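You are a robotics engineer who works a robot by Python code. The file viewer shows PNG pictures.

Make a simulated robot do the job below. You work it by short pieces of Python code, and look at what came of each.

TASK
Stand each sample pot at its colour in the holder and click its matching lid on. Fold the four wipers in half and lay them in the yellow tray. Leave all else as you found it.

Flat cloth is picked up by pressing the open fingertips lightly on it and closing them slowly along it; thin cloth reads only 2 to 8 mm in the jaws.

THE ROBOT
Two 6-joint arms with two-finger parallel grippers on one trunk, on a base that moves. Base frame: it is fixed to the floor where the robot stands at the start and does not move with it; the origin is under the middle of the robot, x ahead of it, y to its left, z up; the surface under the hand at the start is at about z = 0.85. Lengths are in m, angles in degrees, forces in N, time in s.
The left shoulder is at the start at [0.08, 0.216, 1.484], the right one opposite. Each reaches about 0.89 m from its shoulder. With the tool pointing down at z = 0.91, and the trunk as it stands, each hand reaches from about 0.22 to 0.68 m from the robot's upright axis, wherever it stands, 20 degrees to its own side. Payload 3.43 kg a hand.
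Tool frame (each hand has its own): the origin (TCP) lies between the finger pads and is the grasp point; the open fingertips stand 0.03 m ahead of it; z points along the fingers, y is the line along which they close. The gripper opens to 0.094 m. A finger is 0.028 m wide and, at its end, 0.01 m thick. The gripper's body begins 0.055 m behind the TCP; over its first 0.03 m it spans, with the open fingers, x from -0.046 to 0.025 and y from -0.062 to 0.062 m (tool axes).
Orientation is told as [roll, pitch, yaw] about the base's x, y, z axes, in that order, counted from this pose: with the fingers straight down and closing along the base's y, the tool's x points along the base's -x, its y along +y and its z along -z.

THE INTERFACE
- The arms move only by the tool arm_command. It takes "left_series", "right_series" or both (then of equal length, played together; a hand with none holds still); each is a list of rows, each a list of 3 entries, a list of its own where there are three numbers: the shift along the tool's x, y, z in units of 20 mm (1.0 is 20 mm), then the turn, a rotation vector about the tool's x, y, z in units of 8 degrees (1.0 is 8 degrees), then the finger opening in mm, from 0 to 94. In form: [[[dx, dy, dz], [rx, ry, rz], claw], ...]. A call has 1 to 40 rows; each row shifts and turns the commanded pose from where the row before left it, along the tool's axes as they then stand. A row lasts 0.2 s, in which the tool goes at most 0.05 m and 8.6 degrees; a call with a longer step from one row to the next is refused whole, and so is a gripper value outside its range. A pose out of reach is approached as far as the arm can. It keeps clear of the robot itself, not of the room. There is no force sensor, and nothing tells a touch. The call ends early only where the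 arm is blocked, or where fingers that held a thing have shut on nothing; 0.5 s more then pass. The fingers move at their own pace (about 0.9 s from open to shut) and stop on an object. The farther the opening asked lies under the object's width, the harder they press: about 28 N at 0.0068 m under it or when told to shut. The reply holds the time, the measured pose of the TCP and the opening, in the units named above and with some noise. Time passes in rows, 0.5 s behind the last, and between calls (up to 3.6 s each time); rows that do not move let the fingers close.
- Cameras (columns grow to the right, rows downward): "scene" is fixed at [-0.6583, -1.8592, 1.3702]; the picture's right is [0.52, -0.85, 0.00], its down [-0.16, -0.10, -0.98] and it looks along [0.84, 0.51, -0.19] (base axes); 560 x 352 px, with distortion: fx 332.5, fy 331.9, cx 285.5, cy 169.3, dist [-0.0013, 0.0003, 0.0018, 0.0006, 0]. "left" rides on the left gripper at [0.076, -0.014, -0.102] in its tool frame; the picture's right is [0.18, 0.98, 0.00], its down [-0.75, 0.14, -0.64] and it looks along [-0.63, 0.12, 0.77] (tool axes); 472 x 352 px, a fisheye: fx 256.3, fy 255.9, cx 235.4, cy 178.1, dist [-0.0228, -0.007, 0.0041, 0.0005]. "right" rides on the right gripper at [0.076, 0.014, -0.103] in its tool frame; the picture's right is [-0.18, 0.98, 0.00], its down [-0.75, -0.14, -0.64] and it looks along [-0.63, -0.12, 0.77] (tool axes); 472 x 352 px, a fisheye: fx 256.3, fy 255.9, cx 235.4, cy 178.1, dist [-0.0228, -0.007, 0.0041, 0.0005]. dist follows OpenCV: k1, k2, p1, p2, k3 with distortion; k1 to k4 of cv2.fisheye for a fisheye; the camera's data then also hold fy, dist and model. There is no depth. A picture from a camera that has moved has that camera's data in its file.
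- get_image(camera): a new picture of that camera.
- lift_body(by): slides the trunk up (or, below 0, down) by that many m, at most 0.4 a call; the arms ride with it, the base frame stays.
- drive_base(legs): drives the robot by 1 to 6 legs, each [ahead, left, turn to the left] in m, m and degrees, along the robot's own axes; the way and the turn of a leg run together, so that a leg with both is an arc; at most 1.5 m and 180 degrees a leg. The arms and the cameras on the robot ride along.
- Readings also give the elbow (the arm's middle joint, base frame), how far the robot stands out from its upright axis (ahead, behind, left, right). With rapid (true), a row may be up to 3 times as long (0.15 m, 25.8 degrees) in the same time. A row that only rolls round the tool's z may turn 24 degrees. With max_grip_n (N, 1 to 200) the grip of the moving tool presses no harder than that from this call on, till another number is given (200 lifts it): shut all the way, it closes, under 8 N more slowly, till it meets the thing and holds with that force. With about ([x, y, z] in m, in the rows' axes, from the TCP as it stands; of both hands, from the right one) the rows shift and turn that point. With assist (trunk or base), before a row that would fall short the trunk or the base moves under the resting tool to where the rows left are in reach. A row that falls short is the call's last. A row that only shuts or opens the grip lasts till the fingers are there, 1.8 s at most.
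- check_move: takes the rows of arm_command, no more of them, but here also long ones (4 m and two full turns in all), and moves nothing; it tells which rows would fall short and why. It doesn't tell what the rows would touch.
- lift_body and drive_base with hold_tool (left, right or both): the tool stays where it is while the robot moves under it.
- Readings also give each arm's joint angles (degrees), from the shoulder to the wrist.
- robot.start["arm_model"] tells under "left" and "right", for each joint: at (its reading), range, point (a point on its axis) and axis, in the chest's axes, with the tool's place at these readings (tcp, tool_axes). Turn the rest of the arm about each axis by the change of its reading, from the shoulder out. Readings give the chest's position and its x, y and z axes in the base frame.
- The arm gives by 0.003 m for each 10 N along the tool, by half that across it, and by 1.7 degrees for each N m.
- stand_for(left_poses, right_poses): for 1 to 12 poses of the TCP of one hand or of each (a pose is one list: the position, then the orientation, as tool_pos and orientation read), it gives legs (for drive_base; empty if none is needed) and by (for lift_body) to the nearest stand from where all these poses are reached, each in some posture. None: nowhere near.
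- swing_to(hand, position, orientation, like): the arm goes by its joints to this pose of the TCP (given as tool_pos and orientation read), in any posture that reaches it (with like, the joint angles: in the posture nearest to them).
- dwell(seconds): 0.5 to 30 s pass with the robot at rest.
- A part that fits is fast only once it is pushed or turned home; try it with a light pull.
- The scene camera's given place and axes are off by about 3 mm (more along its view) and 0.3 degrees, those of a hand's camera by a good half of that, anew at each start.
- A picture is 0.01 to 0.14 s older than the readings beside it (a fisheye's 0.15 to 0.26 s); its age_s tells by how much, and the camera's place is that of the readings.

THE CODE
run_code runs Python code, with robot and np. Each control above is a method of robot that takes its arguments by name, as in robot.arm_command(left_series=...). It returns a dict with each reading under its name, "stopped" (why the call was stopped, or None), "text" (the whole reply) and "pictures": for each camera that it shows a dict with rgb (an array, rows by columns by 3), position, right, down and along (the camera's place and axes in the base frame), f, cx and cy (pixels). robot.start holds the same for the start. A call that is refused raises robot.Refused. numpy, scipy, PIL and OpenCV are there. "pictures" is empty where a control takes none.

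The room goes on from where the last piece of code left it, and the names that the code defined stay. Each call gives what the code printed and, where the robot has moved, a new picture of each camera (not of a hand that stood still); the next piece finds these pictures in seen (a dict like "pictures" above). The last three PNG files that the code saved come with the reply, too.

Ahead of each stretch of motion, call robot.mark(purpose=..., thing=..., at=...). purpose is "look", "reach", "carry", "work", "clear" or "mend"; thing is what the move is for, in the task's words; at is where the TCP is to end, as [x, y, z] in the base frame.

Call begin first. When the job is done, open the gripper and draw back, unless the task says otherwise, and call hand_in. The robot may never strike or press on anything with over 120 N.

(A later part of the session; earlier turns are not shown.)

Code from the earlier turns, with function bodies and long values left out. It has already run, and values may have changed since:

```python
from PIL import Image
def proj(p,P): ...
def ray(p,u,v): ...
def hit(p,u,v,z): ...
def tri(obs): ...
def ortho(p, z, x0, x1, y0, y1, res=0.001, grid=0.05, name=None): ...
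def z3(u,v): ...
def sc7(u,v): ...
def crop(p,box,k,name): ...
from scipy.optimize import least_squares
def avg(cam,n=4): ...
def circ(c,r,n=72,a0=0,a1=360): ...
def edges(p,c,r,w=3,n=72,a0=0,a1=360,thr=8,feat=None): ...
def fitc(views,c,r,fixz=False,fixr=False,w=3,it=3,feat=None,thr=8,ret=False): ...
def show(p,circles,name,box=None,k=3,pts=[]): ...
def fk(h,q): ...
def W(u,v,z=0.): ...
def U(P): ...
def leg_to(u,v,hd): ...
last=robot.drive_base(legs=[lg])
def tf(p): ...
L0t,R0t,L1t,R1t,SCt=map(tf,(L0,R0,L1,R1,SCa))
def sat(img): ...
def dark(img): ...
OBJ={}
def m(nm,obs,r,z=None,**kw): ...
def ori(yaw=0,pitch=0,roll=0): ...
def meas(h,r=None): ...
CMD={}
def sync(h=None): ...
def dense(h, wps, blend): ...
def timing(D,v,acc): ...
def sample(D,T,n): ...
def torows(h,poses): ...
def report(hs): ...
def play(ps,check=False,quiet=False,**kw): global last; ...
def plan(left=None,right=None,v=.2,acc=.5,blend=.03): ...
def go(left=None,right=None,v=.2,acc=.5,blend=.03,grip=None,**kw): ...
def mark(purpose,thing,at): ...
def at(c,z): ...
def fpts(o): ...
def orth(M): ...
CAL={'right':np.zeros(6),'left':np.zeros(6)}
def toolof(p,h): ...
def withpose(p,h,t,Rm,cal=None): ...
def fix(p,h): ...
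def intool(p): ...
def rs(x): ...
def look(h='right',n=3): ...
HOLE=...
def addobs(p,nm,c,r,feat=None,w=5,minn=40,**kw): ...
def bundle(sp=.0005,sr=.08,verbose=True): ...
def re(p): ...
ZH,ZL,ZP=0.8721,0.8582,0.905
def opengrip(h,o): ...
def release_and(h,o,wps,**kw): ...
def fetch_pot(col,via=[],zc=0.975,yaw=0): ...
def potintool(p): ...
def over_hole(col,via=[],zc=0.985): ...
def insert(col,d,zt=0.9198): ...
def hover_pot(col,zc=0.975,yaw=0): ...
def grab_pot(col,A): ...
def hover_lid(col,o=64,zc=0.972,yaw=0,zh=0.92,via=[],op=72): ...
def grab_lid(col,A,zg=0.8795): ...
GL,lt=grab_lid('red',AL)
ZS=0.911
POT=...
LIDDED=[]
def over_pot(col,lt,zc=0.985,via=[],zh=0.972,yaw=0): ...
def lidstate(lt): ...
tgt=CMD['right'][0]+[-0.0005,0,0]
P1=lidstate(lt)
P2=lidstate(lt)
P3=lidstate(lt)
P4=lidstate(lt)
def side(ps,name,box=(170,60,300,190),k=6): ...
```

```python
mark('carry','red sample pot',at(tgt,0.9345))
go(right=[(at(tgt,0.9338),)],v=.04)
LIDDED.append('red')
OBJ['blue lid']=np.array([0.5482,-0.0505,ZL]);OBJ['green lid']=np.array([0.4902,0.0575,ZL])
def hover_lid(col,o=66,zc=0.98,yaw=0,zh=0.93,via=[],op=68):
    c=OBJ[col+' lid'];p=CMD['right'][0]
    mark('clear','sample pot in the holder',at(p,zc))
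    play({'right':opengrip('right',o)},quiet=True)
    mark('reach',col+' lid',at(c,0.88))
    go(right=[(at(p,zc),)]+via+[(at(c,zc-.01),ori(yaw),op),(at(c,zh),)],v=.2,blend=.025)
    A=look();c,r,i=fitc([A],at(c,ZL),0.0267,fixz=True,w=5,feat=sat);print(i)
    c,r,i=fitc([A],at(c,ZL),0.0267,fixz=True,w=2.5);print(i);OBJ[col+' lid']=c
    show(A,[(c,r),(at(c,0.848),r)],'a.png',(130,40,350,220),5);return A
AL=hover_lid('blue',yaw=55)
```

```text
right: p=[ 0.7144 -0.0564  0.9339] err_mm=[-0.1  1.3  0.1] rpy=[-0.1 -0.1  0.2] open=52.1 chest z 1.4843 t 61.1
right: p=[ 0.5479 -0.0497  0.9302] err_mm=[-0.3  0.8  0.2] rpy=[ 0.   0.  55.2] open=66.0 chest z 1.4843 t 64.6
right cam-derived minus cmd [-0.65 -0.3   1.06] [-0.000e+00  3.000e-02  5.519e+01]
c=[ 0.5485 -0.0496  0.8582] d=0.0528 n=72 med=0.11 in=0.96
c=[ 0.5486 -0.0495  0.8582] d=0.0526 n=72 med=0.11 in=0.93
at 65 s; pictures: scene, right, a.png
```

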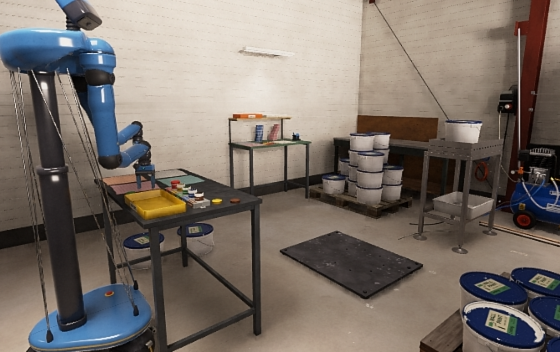

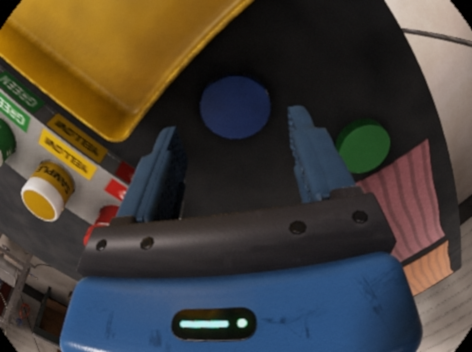

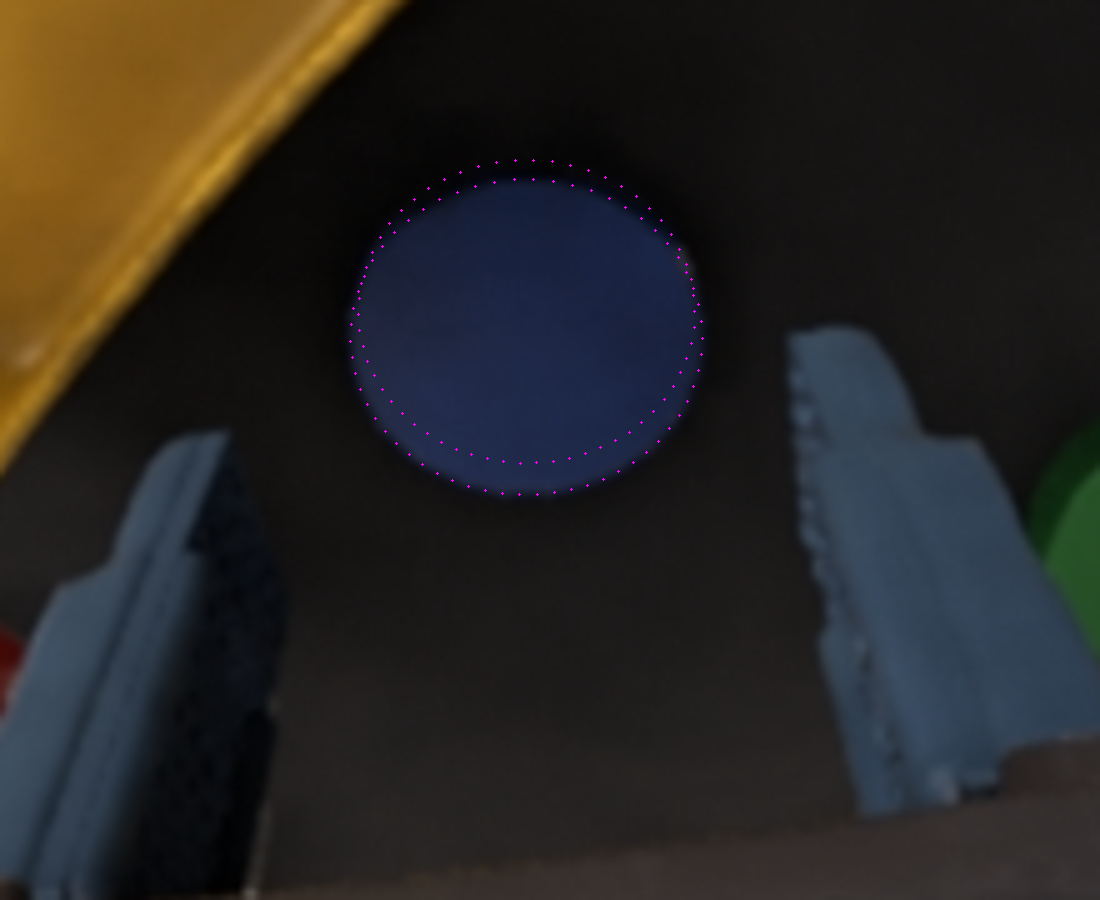

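```python
GL,lt=grab_lid('blue',AL,zg=0.8808)
assert 50<last['right_opening']*1000<55
HL,cl,cp=over_pot('blue',lt)
```

```text
right: p=[ 0.5487 -0.0482  0.8798] err_mm=[-0.5  1.   0.1] rpy=[-0.   0.1 55.1] open=52.1 chest z 1.4843 t 67.2
right cam-derived minus cmd [-1.11 -0.1   0.78] [-4.000e-02  6.000e-02  5.513e+01]
lid in tool [-1.  -0.2 22.3] c=[ 0.5488 -0.0486  0.8582] d=0.0530 n=66 med=0.14 in=0.89
right: p=[ 0.7151 -0.3022  0.9715] err_mm=[ 0.5  1.1 -0.5] rpy=[0.1 0.1 0.2] open=52.1 chest z 1.4843 t 70.3
right cam-derived minus cmd [ 0.1  -0.07  0.15] [0.02 0.03 0.21]
lid c=[ 0.7156 -0.3037  0.9498] d=0.0529 n=64 med=0.14 in=0.84 [-1.  -0.3 22.3]
paint c=[ 0.714  -0.3029  0.911 ] d=0.0392 n=72 med=0.05 in=1.00
green pot dev [-0.  -1.1] c=[ 0.7143 -0.2224  0.911 ] d=0.0387 n=72 med=0.06 in=1.00
brown pot dev [0.  0.6] c=[ 0.7136 -0.3844  0.911 ] d=0.0387 n=72 med=0.07 in=1.00
paint-lid [ -1.7   0.8 -38.8] stored-lid [-1.8  0.7]
at 70 s; pictures: scene, right, a.png
```

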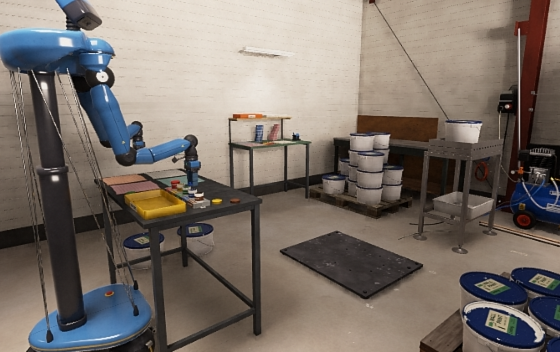

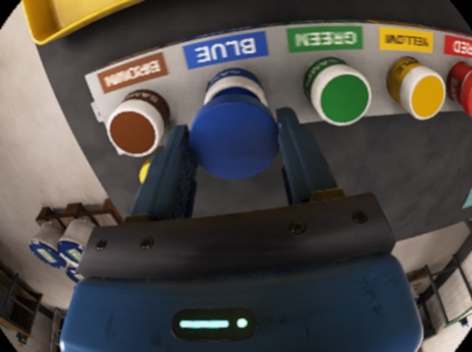

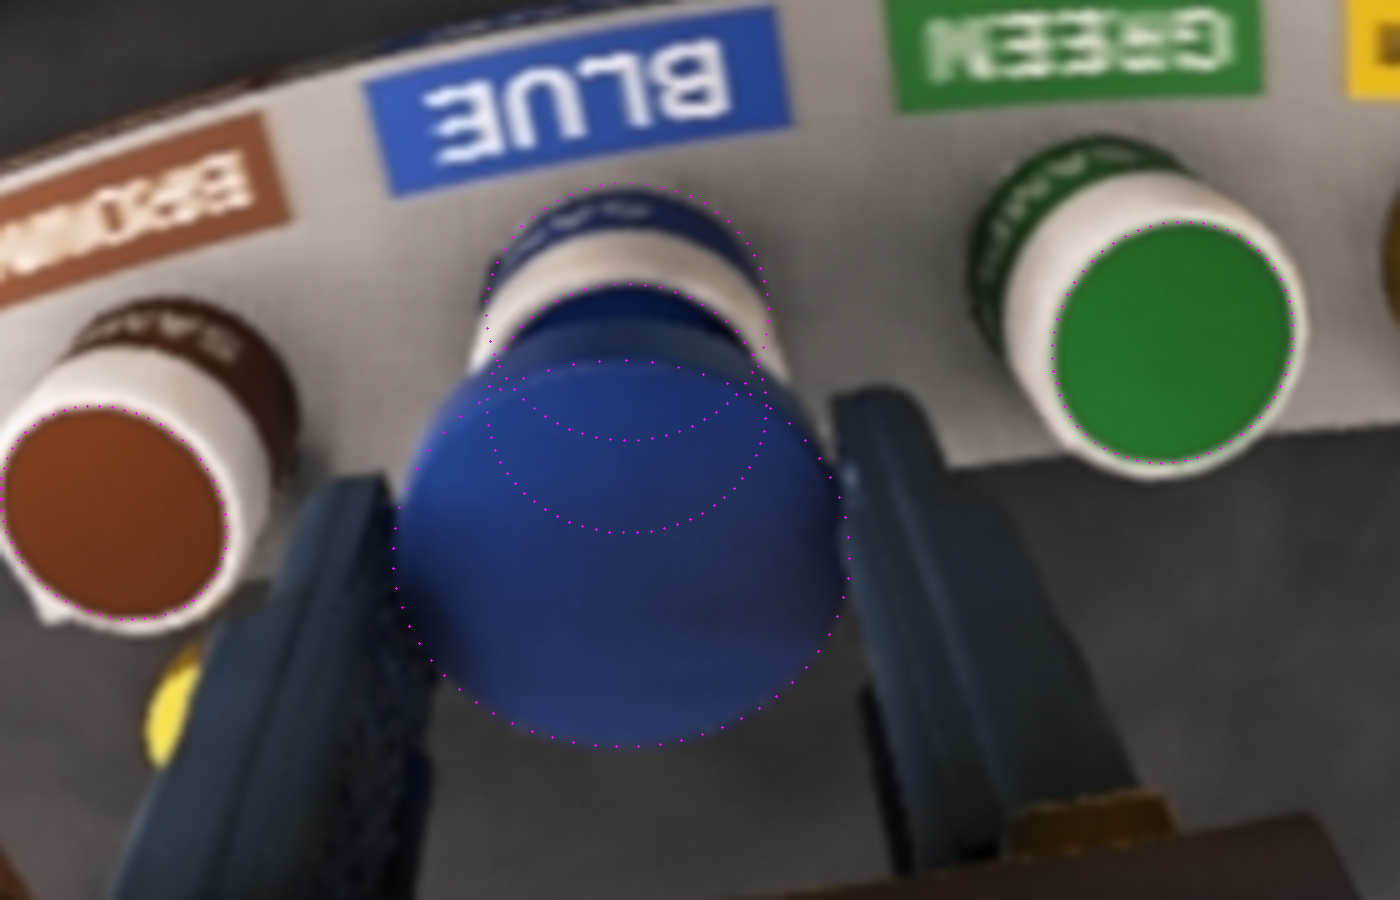

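```python
def press(col,lt,d):
    global tgt
    tgt=CMD['right'][0]+[d[0],d[1],0]
    mark('work',col+' lid',at(tgt,0.934))
    ps=plan(right=[(at(tgt,0.958),),(at(tgt,0.924),)],v=.04,blend=.004)
    play(ps);Pa=lidstate(lt)
    mark('work',col+' lid',at(tgt,0.9425))
    go(right=[(at(tgt,0.9425),)],v=.04);Pb=lidstate(lt)
    side([Pa,Pb],'a.png')
def setdown(col):
    mark('carry',col+' sample pot',at(tgt,0.9345))
    go(right=[(at(tgt,0.9338),)],v=.04);LIDDED.append(col)
press('blue',lt,(cp-cl)[:2])
```

```text
right: p=[ 0.7134 -0.3012  0.9331] err_mm=[0.4 1.4 9.1] rpy=[ 0.1 -0.3  0.2] open=52.1 chest z 1.4845 t 72.1
right cam-derived minus cmd [0.11 0.29 9.76] [ 0.01 -0.35  0.19]
   cmd z 0.9240 tool z 0.9338 lid in tool [-1.3 -0.3 22.3] c=[ 0.7144 -0.3025  0.9114] d=0.0530 n=68 med=0.15 in=0.84
right: p=[ 0.7128 -0.3014  0.9413] err_mm=[-0.1  1.1 -1.2] rpy=[ 0.1 -0.1  0.3] open=52.1 chest z 1.4842 t 73.2
right cam-derived minus cmd [-0.47 -0.18 -0.26] [ 0.04 -0.18  0.28]
   cmd z 0.9425 tool z 0.9422 lid in tool [-2.  -0.4 22.3] c=[ 0.7146 -0.3031  0.9199] d=0.0536 n=65 med=0.20 in=0.83
at 73 s; pictures: scene, right, a.png
```

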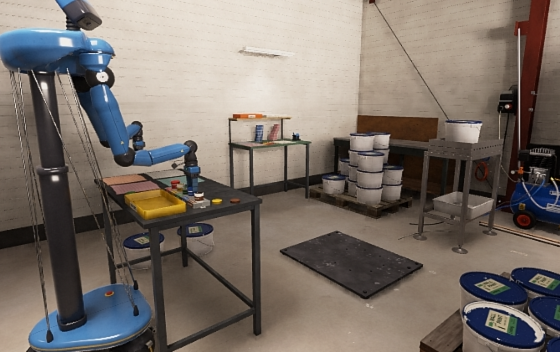

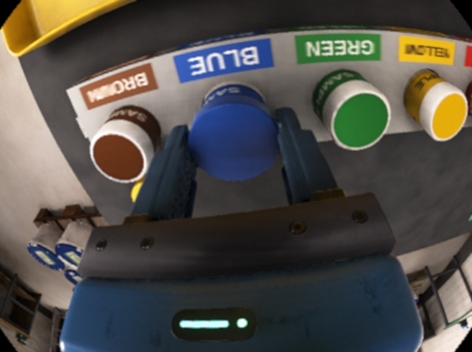

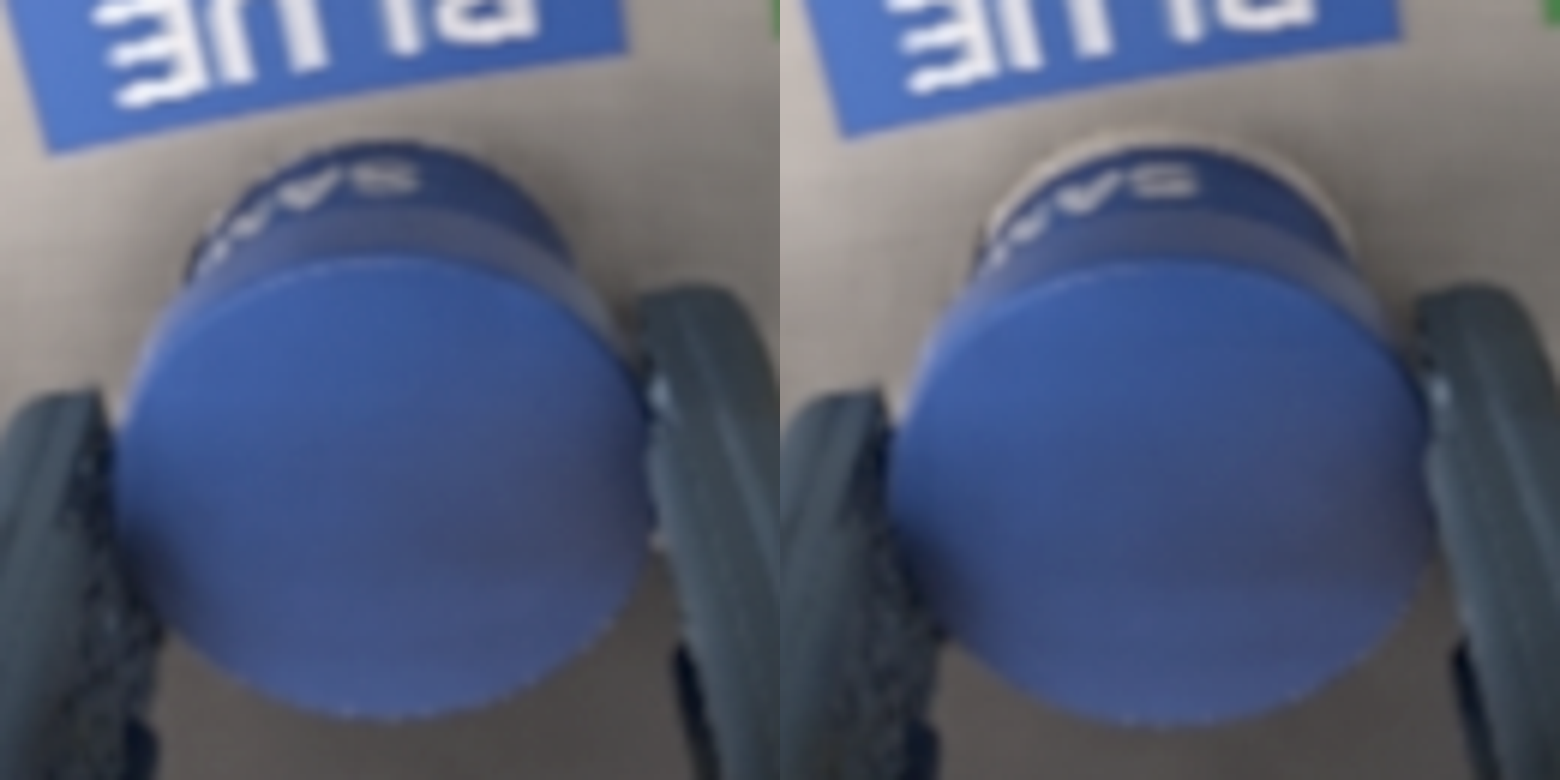

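```python
setdown('blue')
AL=hover_lid('green',yaw=55,op=66)
GL,lt=grab_lid('green',AL,zg=0.8808)
assert 50<last['right_opening']*1000<55
HL,cl,cp=over_pot('green',lt)
```

```text
right: p=[ 0.7129 -0.3017  0.933 ] err_mm=[-0.   0.8 -0.8] rpy=[ 0.1 -0.1  0.3] open=52.1 chest z 1.4842 t 74.5
right: p=[0.52   0.0101 0.971 ] err_mm=[ 29.8 -47.4  41. ] rpy=[ 0.   0.3 47.6] open=66.0 chest z 1.4843 t 78.7
right cam-derived minus cmd [ 29.4  -48.3   41.71] [-3.000e-02  3.000e-01  4.762e+01]
c=[0.4888 0.0617 0.8582] d=0.0536 n=55 med=0.21 in=0.91
c=[0.4889 0.0621 0.8582] d=0.0532 n=63 med=0.14 in=0.86
right: p=[0.5197 0.0105 0.9697] err_mm=[ 60.1 -99.8 130.6] rpy=[ 0.1  0.3 47.6] open=66.0 chest z 1.4843 t 79.2
right cam-derived minus cmd [  59.77 -100.86  131.27] [ 0.09  0.24 47.58]
lid in tool [-17.3  55.5 112.2] c=[0.4896 0.0595 0.8582] d=0.0528 n=64 med=0.10 in=0.95
Traceback (most recent call last):
  File "code32", line 5, in <module>
    assert 50<last['right_opening']*1000<55
           ^^^^^^^^^^^^^^^^^^^^^^^^^^^^^^^^
AssertionError
at 79 s; pictures: scene, right, a.png
```

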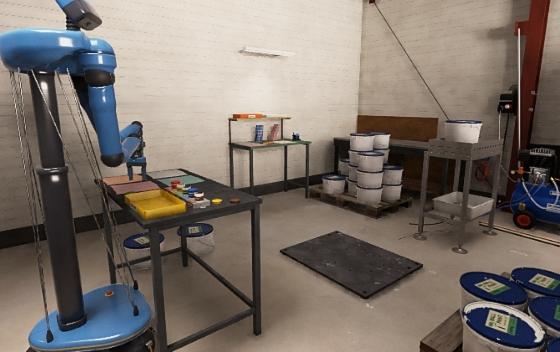

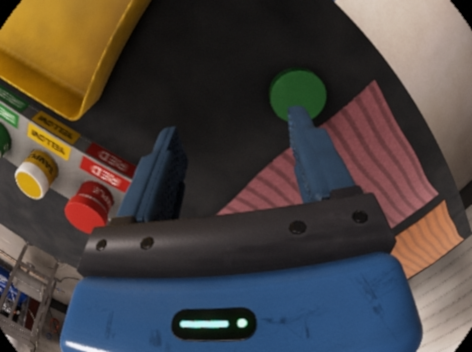

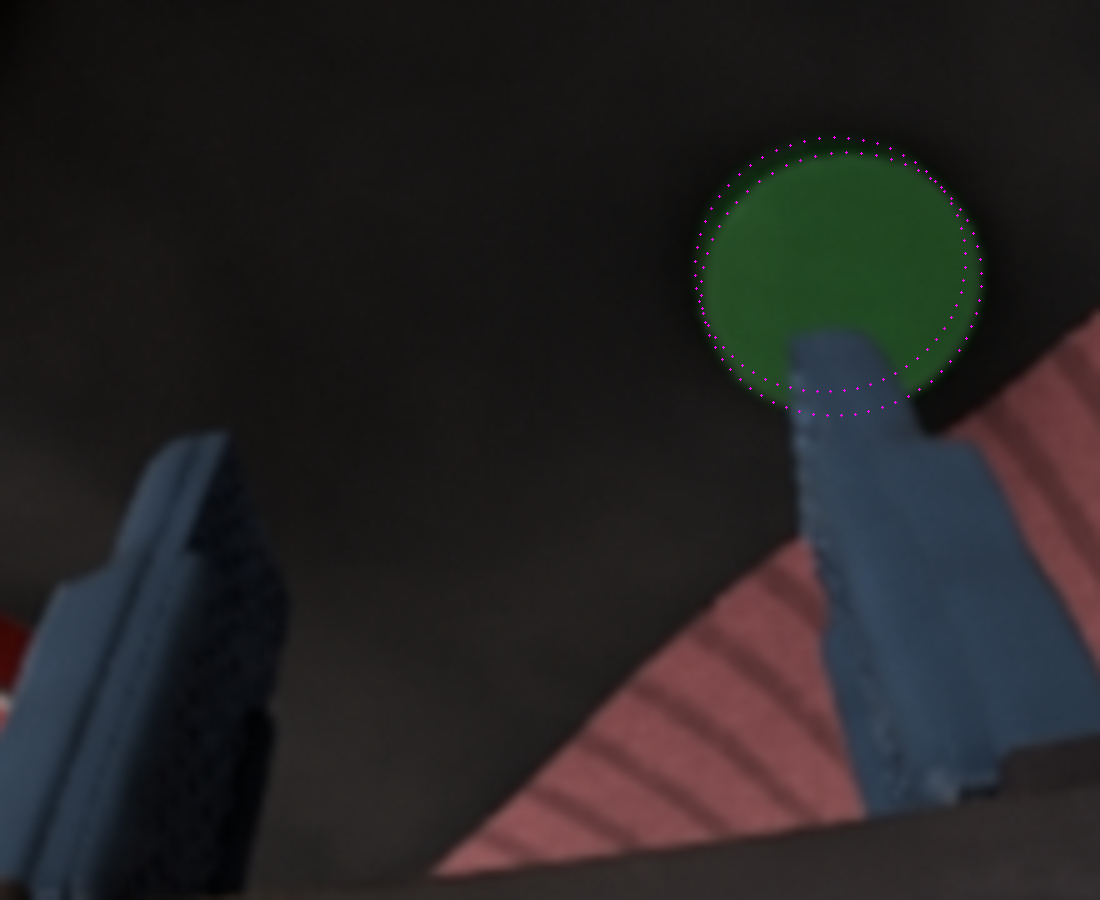

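```python
print(last['text'])
pr=look();CMD['right']=[pr['t'].copy(),pr['R'].copy(),66.]
gl=np.array([0.4898,0.0585,ZL]);OBJ['green lid']=gl
r=go(right=[(at(gl,0.95),ori(55)),(at(gl,0.88),)],check=True)
print(U(last['left_elbow']),U(last['right_elbow']))
```

```text
time: 79.2
left_tool_pos: [0.78, 0.221, 1.0148]
left_orientation: [0.0, 0.0, -19.7]
left_opening: 0.0941
left_joint angles: [44.6, 20.7, 0.0, 87.0, 0.0, -107.8, -44.6]
left_elbow: [0.495, 0.089, 1.159]
right_tool_pos: [0.4931, -0.1644, 0.9697]
right_orientation: [0.1, 0.3, 28.0]
right_opening: 0.066
right_joint angles: [-56.9, 2.2, 0.0, 103.7, 0.2, -106.1, 9.3]
right_elbow: [0.242, -0.355, 1.124]
right hand out of reach, approached as far as the arm can: row 1 (row 1: the arm would meet the robot's body; short by 0.009 m and 0.0 degrees)
right joints allow a turn about the tool's z of: [160.0, -180.0]
trunk travel left (down, up): [-0.816, 0.024]
robot x, y, heading: [0.2018, -0.1551, -19.8]
stands out: [0.47, 0.38, 0.61, 0.36]
chest position: [0.1998, -0.1555, 1.4843]
chest axes: [[0.9415, -0.3369, -0.0001], [0.3369, 0.9415, -0.0004], [0.0002, 0.0004, 1.0]]
right cam-derived minus cmd [  59.77 -100.86  131.27] [ 0.09  0.24 47.58]
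5 rows: right hand would fall short: row 1, 2, 3 (row 1: the arm would meet the robot's body; short by 0.011 m and 1.0 degrees; no clear posture reaches the last pose from here; it does with the base 0.0 m ahead and 0.1 to the left; it does with the tool turned by [12.0, 9.0, 0.0] degrees about the base axes; with assist the robot looks for a place from which the rows are in reach)
[0.43646325 0.24989164 1.159     ] [ 0.34706321 -0.25325112  1.124     ]
at 79 s; pictures: scene
```

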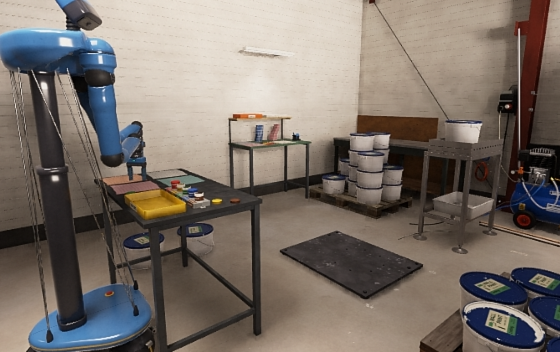

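```python
def play(ps,check=False,quiet=False,force=False,**kw):
    global last
    args={h+'_series':torows(h,ps[h]) for h in ps}
    r=robot.check_move(**args)
    if check: print(len(list(args.values())[0]),'rows:',r['text']);return r
    if 'every row is in reach' not in r['text'] and not force: raise RuntimeError(r['text'])
    last=robot.arm_command(**args,**kw)
    for h in ps: CMD[h]=list(ps[h][-1])
    bad=last['stopped'] or 'out of reach' in last['text']
    if not quiet or bad: report(list(ps))
    if bad:
        print(last['text'])
        for h in ps: sync(h)
        raise RuntimeError('stopped')
    return last
yl=OBJ['yellow lid']
a=dict(left=[(at(gl,0.975)+[0.01,0.03,0],ori(-55),68),(at(gl,0.93),)],right=[((0.62,-0.17,0.985),ori(20)),(at(yl,0.975),ori(0),68),(at(yl,0.93),)],v=.22)
r=go(**a,check=True)
r=go(left=[(at(gl,0.975),ori(-55),68),(at(gl,0.88),),(at(gl,0.97),),(at(POT['green'],0.985),ori(0)),(at(POT['green'],0.924),)],right=[(at(yl,0.975),ori(0),68),(at(yl,0.93),)],check=True)
```

```text
15 rows: every row is in reach
27 rows: every row is in reach
at 79 s; pictures: scene
```

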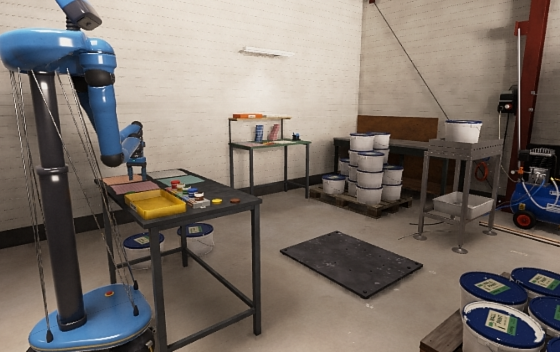

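```python
mark('reach','green lid and yellow lid',at(gl,0.88))
go(**a)
AR=look('right');AG=look('left')
c,r,i=fitc([AR],at(yl,ZL),0.0267,fixz=True,w=6,feat=sat);print(i);c,r,i=fitc([AR],c,0.0267,fixz=True,w=2.5);print(i);OBJ['yellow lid']=c
c2,r2,i=fitc([AG],at(gl,ZL),0.0267,fixz=True,w=8,feat=sat);print(i)
q=intool(AG);q['rgb']=(255*(q['rgb']/255.)**.6).astype(np.uint8)
show(q,[(AG['R'].T@(c2-AG['t']),r2)],'a.png',(120,60,360,220),6,pts=fpts(last['left_opening']))
q=intool(fix(L1t,'left'));q['rgb']=(255*(q['rgb']/255.)**.6).astype(np.uint8)
show(q,[],'b.png',(100,80,380,240),5,pts=fpts(.0941))
```

```text
left: p=[0.4896 0.0596 0.9295] err_mm=[-0.2  1.1 -0.5] rpy=[  0.    0.1 -54.9] open=68.0 chest z 1.4843 t 82.5
right: p=[ 0.8036 -0.4056  0.9307] err_mm=[0.2 0.1 0.7] rpy=[ 0.2 -0.2  0. ] open=66.0 chest z 1.4843 t 82.5
right cam-derived minus cmd [-0.08 -0.9   1.47] [ 0.1  -0.22  0.04]
left cam-derived minus cmd [ 0.15  0.46 -0.12] [-1.000e-02  1.000e-02 -5.488e+01]
c=[ 0.8023 -0.4048  0.8582] d=0.0526 n=72 med=0.07 in=0.93
c=[ 0.8025 -0.4049  0.8582] d=0.0525 n=72 med=0.07 in=1.00
c=[0.4876 0.0571 0.8582] d=0.0538 n=70 med=0.14 in=0.94
at 83 s; pictures: scene, right, left, a.png, b.png
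```

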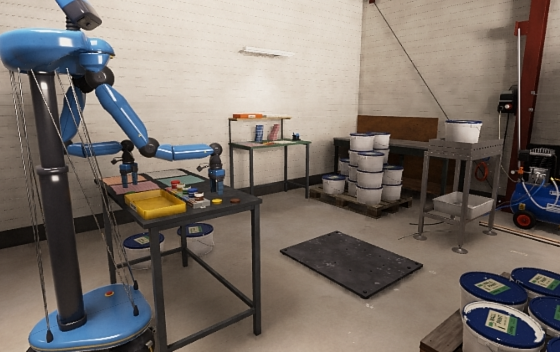

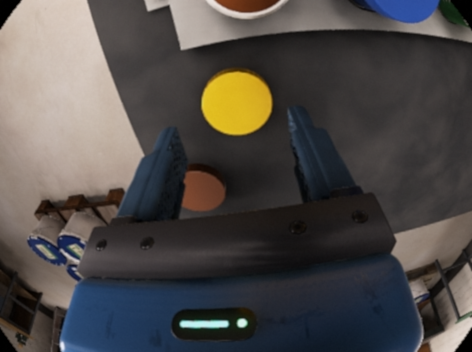

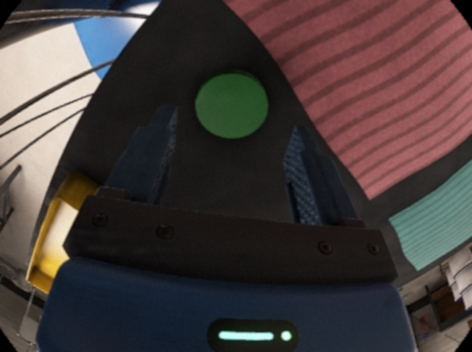

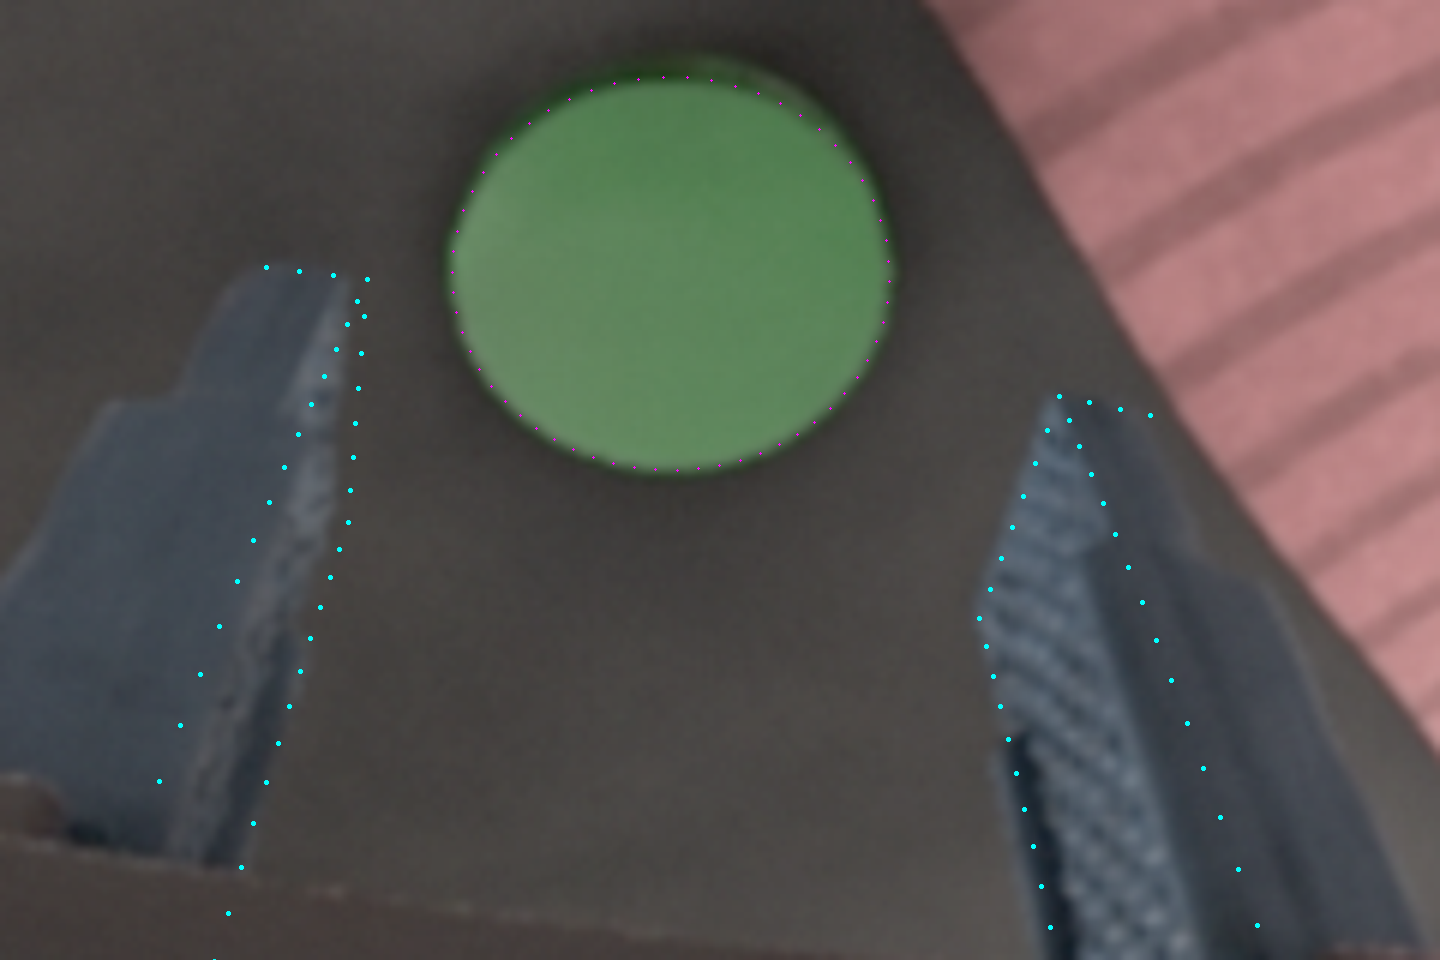

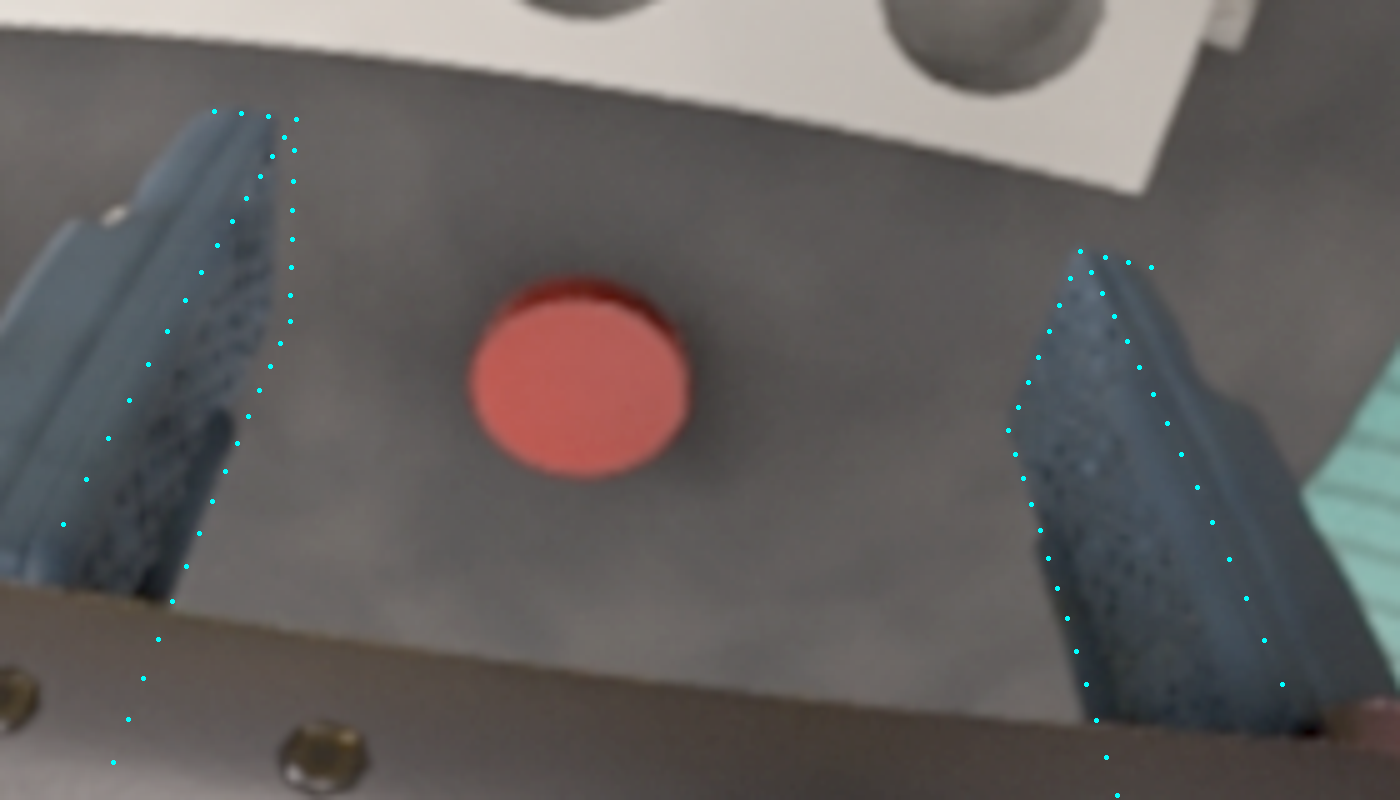

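```python
L1f=fix(L1t,'left');LP=[]
for k in HOLE:
    c,r,i=fitc([L1f],at(HOLE[k],ZH),0.0236,fixz=True,w=3.5);LP.append((L1f,at(HOLE[k],ZH),proj(L1f,c)))
for nm,P in(('red lid',(0.8395,-0.1243,ZL)),('yellow lid',(0.8032,-0.4052,ZL))):
    c,r,i=fitc([L1f],P,0.0266,fixz=True,w=3.5,feat=sat);LP.append((L1f,np.array(P),proj(L1f,c)))
LP.append((AG,gl,proj(AG,c2)))
fo=[((.014,-.034,.03),(120+350/6-.5,60+277/6-.5)),((.014,.034,.03),(120+1050/6-.5,60+393/6-.5)),((-.014,.034,.03),(120+972/6-.5,60+603/6-.5)),((.014,-.04705,.03),(100+277/5-.5,80+116/5-.5)),((.014,.04705,.03),(100+1076/5-.5,80+248/5-.5)),((-.014,.04705,.03),(100+1006/5-.5,80+420/5-.5))]
def rs(x):
    qs={id(L1f):withpose(L1f,'left',L1f['t']+x[6:9],L1f['R'],x[:6]),id(AG):withpose(AG,'left',AG['t']+x[9:12],AG['R'],x[:6])}
    q=withpose(AG,'left',np.zeros(3),np.eye(3),x[:6])
    return np.r_[np.concatenate([(proj(qs[id(p)],P)-uv)/.5 for p,P,uv in LP]+[(proj(q,np.array(P))-uv)/1. for P,uv in fo]),x[:3]/.0012,x[3:6]/np.radians(.2),x[6:]/.001]
f=least_squares(rs,np.zeros(12),x_scale=.001,loss='soft_l1');print(np.round(f.x[:3]*1000,2),np.round(np.degrees(f.x[3:6]),2),np.round(f.x[6:]*1000,1),np.round(rs(f.x),1))
CAL['left']=f.x[:6];AG=re(AG)
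c,r,i=fitc([AG],gl,0.0266,fixz=True,w=6,feat=sat);c,r,i=fitc([AG],c,0.0266,fixz=True,w=2.5);print(i);gl=c
yl=OBJ['yellow lid']
tl=at(gl,0.8808)+CMD['left'][0]-AG['t'];tr=at(yl,0.8808)+CMD['right'][0]-AR['t']
mark('reach','green lid and yellow lid',at(gl,0.8808))
go(left=[(tl+[0,0,.025],),(tl,)],right=[(tr+[0,0,.025],),(tr,)],v=.08,blend=.005,grip=0)
LT={}
for h,c in(('left',gl),('right',yl)):
    G=look(h);c,r,i=fitc([G],at(c,ZL),0.0267,fixz=True,w=4);LT[h]=G['R'].T@(c-G['t']);print('lid in tool',np.round(LT[h]*1000,1),i)
```

```text
[-0.87  0.89  1.93] [-0.3  -0.16  0.07] [ 1.3 -2.5 -3.   0.5  0.9 -0.1] [-1.8 -0.2 -0.8  0.1  0.4  0.2  0.5 -0.   0.1 -0.3  0.3  0.7  0.2 -0.3
  0.3 -0.1 -0.1 -0.5  0.3 -0.6  0.   2.   0.6 -0.   0.1 -0.4 -0.5  1.5
 -0.7  0.7  1.6 -1.5 -0.8  0.3  1.3 -2.5 -3.   0.5  0.9 -0.1]
c=[0.4895 0.0573 0.8582] d=0.0530 n=72 med=0.09 in=0.93
left: p=[0.4889 0.0581 0.8805] err_mm=[-0.4  1.2 -0.4] rpy=[  0.    0.1 -54.9] open=51.5 chest z 1.4843 t 85.0
right: p=[ 0.8032 -0.4032  0.8798] err_mm=[0.7 0.8 0.5] rpy=[ 0.  -0.1 -0. ] open=51.5 chest z 1.4843 t 85.0
left cam-derived minus cmd [0.01 0.55 0.06] [ 0.000e+00  2.000e-02 -5.482e+01]
lid in tool [-0.7  0.2 22.8] c=[0.4899 0.057  0.8582] d=0.0535 n=64 med=0.16 in=0.88
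right cam-derived minus cmd [ 0.35 -0.32  1.27] [-0.08 -0.14  0.04]
lid in tool [-0.8 -0.3 22.4] c=[ 0.8038 -0.4046  0.8582] d=0.0530 n=70 med=0.09 in=0.96
at 85 s; pictures: scene, right, left
```

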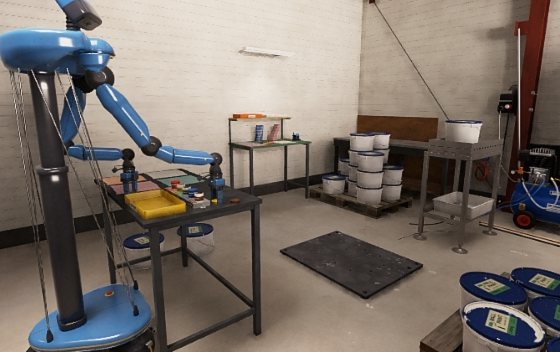

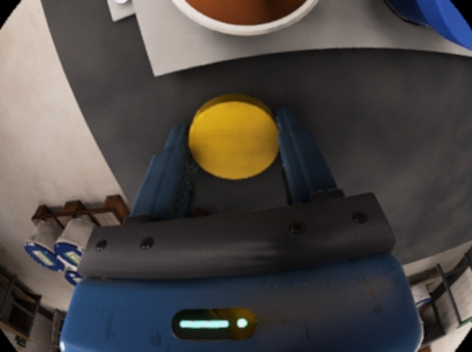

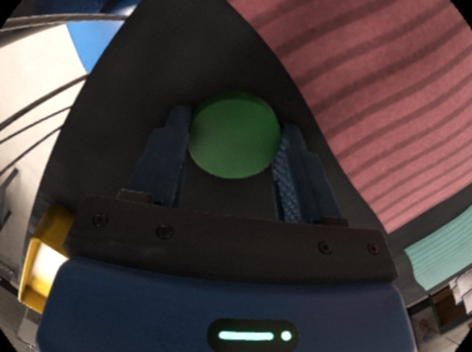

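```python
lt=LT['right']
HL,cl,cp=over_pot('yellow',lt,via=[((0.785,-0.25,0.985),)])
```

```text
right: p=[ 0.7164 -0.1391  0.9715] err_mm=[ 0.6  0.9 -0.5] rpy=[ 0.  -0.1 -0. ] open=51.5 chest z 1.4843 t 88.0
right cam-derived minus cmd [ 0.46 -0.31  0.39] [-0.09 -0.13  0.01]
lid c=[ 0.7173 -0.1405  0.95  ] d=0.0528 n=66 med=0.15 in=0.86 [-1.  -0.1 22.4]
paint c=[ 0.7154 -0.1397  0.911 ] d=0.0392 n=72 med=0.10 in=0.96
green pot dev [-0.9  2.1] c=[ 0.7134 -0.2192  0.911 ] d=0.0381 n=72 med=0.07 in=1.00
paint-lid [ -1.9   0.8 -39. ] stored-lid [-2.3  0.8]
at 88 s; pictures: scene, right, a.png
```

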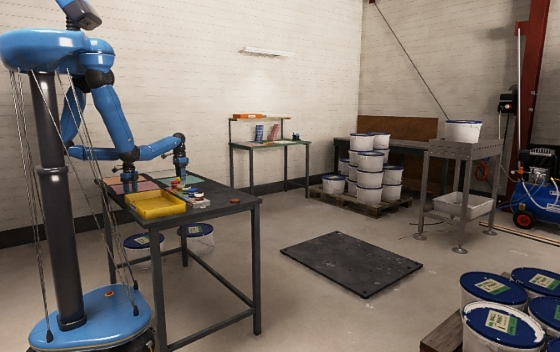

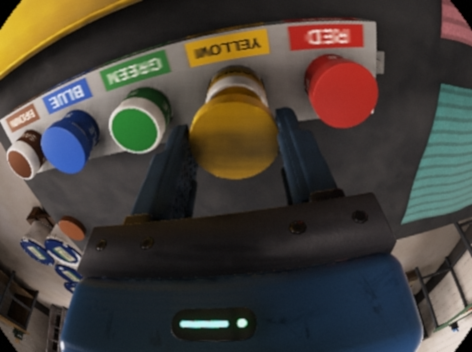

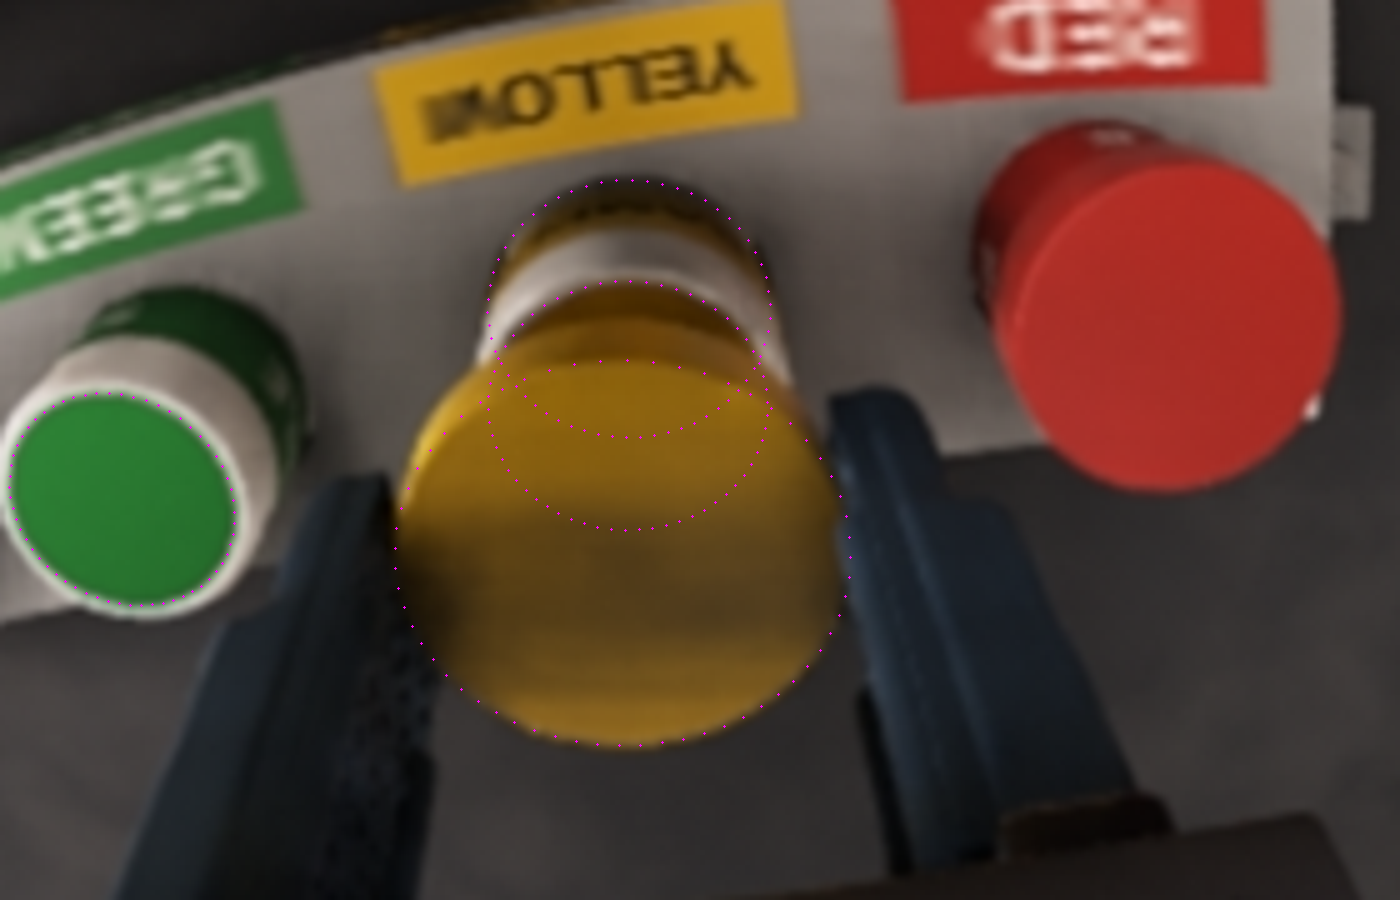

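```python
press('yellow',lt,(cp-cl)[:2])
```

```text
right: p=[ 0.715  -0.1383  0.9348] err_mm=[ 1.1  1.  10.8] rpy=[ 0.  -0.5  0. ] open=51.5 chest z 1.4847 t 89.7
right cam-derived minus cmd [ 0.8  -0.26 11.69] [-0.13 -0.57  0.04]
   cmd z 0.9240 tool z 0.9357 lid in tool [-1.  -0.1 22.4] c=[ 0.716  -0.1397  0.9133] d=0.0531 n=67 med=0.13 in=0.88
right: p=[ 0.7146 -0.1384  0.942 ] err_mm=[ 0.7  0.8 -0.5] rpy=[ 0.  -0.1 -0. ] open=51.5 chest z 1.4842 t 90.7
right cam-derived minus cmd [ 0.43 -0.36  0.22] [-0.08 -0.15  0.03]
   cmd z 0.9425 tool z 0.9427 lid in tool [-1.  -0.1 22.4] c=[ 0.7154 -0.1397  0.9203] d=0.0528 n=67 med=0.12 in=0.87
at 91 s; pictures: scene, right, a.png
```

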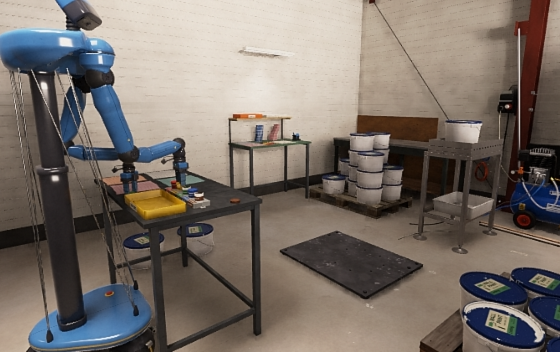

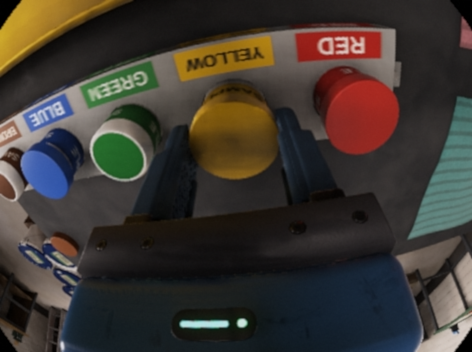

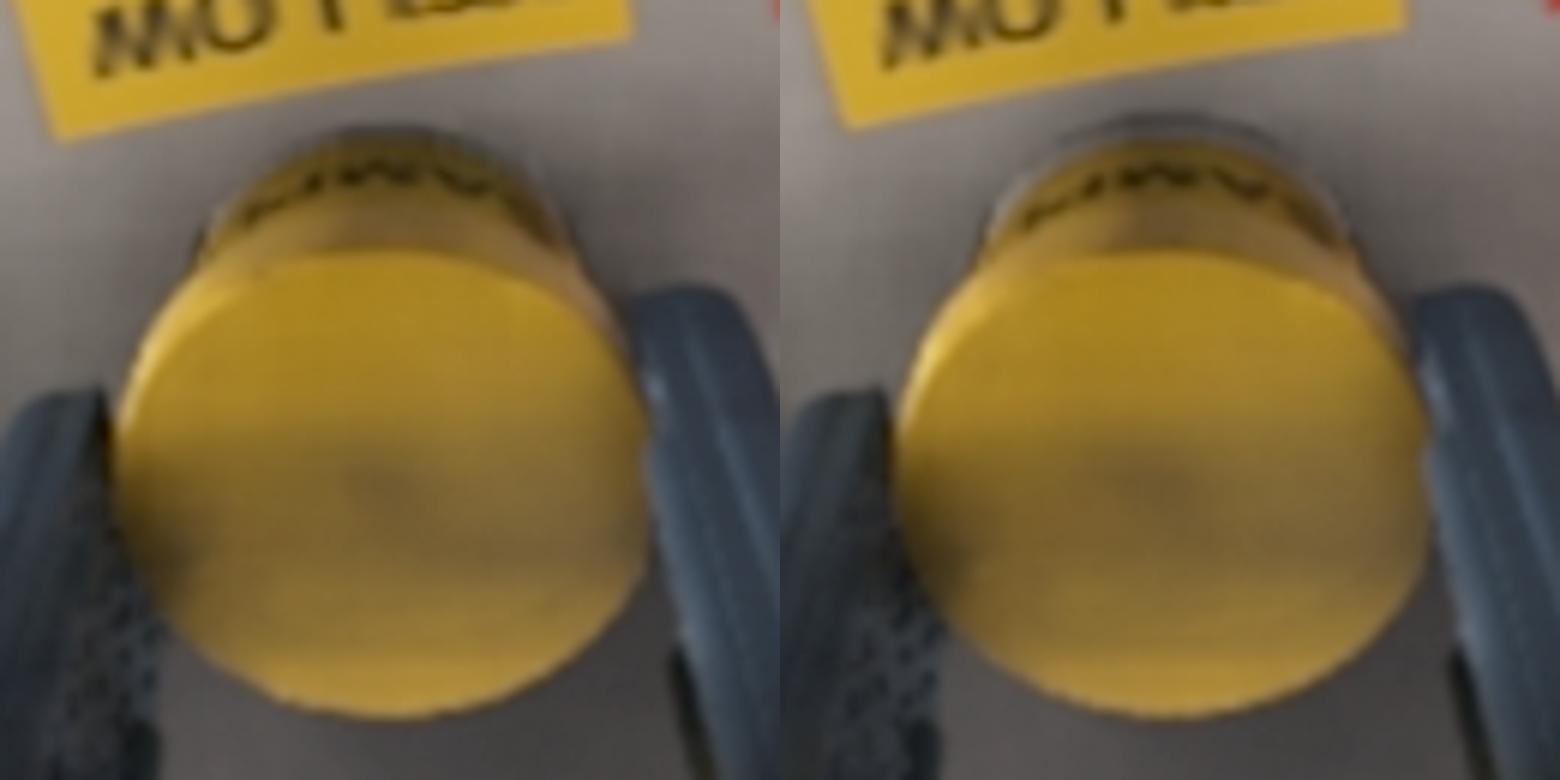

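```python
mark('carry','yellow sample pot',at(tgt,0.935))
go(right=[(at(tgt,0.9348),)],v=.04);LIDDED.append('yellow')
bl=np.array([0.8857,-0.459,ZL]);OBJ['brown lid']=bl
p=CMD['right'][0];mark('clear','yellow sample pot',at(p,0.98))
play({'right':opengrip('right',66)},quiet=True)
pl=CMD['left'][0];h=POT['green']
mark('carry','green lid',at(h,0.94))
go(right=[(at(p,0.982),),(at(bl,0.982),)],left=[(at(pl,0.975),),(at(h,0.985),ori(0)),(at(h,0.972),)],v=.18,blend=.025)
H=look('left');lt=LT['left']
cl,rl,i=fitc([H],H['t']+H['R']@lt,0.0267,fixz=True,w=3);print('lid',i,np.round(H['R'].T@(cl-H['t'])*1000,1))
cp,rp,i=fitc([(H,140,220)],at(h,ZS),0.0196,fixz=True,fixr=True,w=4,feat=dark);print('paint',i,np.round((cp-cl)*1000,1))
cs=[(cl,rl),(cp,rp)]
for k in('yellow','blue','red'):
    c,r,i=fitc([H],at(POT[k],0.9135),0.0265,fixz=True,w=4);print(k,i,np.round((c[:2]-POT[k])*1000,1));cs.append((c,r))
c,r,i=fitc([H],at(POT['brown'],0.911),0.0194,fixz=True,w=4,feat=dark);print('brown',i,np.round((c[:2]-POT['brown'])*1000,1))
show(H,cs,'a.png',(90,30,390,210),5)
```

```text
right: p=[ 0.7149 -0.1384  0.935 ] err_mm=[1.  0.8 0.2] rpy=[ 0.  -0.1 -0. ] open=51.5 chest z 1.4843 t 91.4
left: p=[ 0.7137 -0.22    0.9719] err_mm=[-0.6  1.3 -0.1] rpy=[0. 0. 0.] open=51.5 chest z 1.4843 t 95.5
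right: p=[ 0.8853 -0.4579  0.9824] err_mm=[-0.4  1.1  0.4] rpy=[ 0.  -0.1 -0. ] open=66.3 chest z 1.4843 t 95.5
left cam-derived minus cmd [-0.28  0.58  0.23] [-0.01 -0.1   0.01]
lid c=[ 0.7146 -0.2203  0.9494] d=0.0536 n=65 med=0.29 in=0.71 [-0.5  0.4 22.8]
paint c=[ 0.714  -0.2197  0.911 ] d=0.0392 n=72 med=0.07 in=1.00 [ -0.6   0.6 -38.4]
yellow c=[ 0.7149 -0.1369  0.9135] d=0.0541 n=68 med=0.15 in=0.91 [-0.1  2.8]
blue c=[ 0.7137 -0.3016  0.9135] d=0.0532 n=70 med=0.14 in=0.96 [-0.1  1.4]
red c=[ 0.7141 -0.0538  0.9135] d=0.0541 n=72 med=0.15 in=0.96 [-0.1  3.6]
brown c=[ 0.7134 -0.3842  0.911 ] d=0.0389 n=72 med=0.16 in=1.00 [-0.2  0.8]
at 95 s; pictures: scene, right, left, a.png
```

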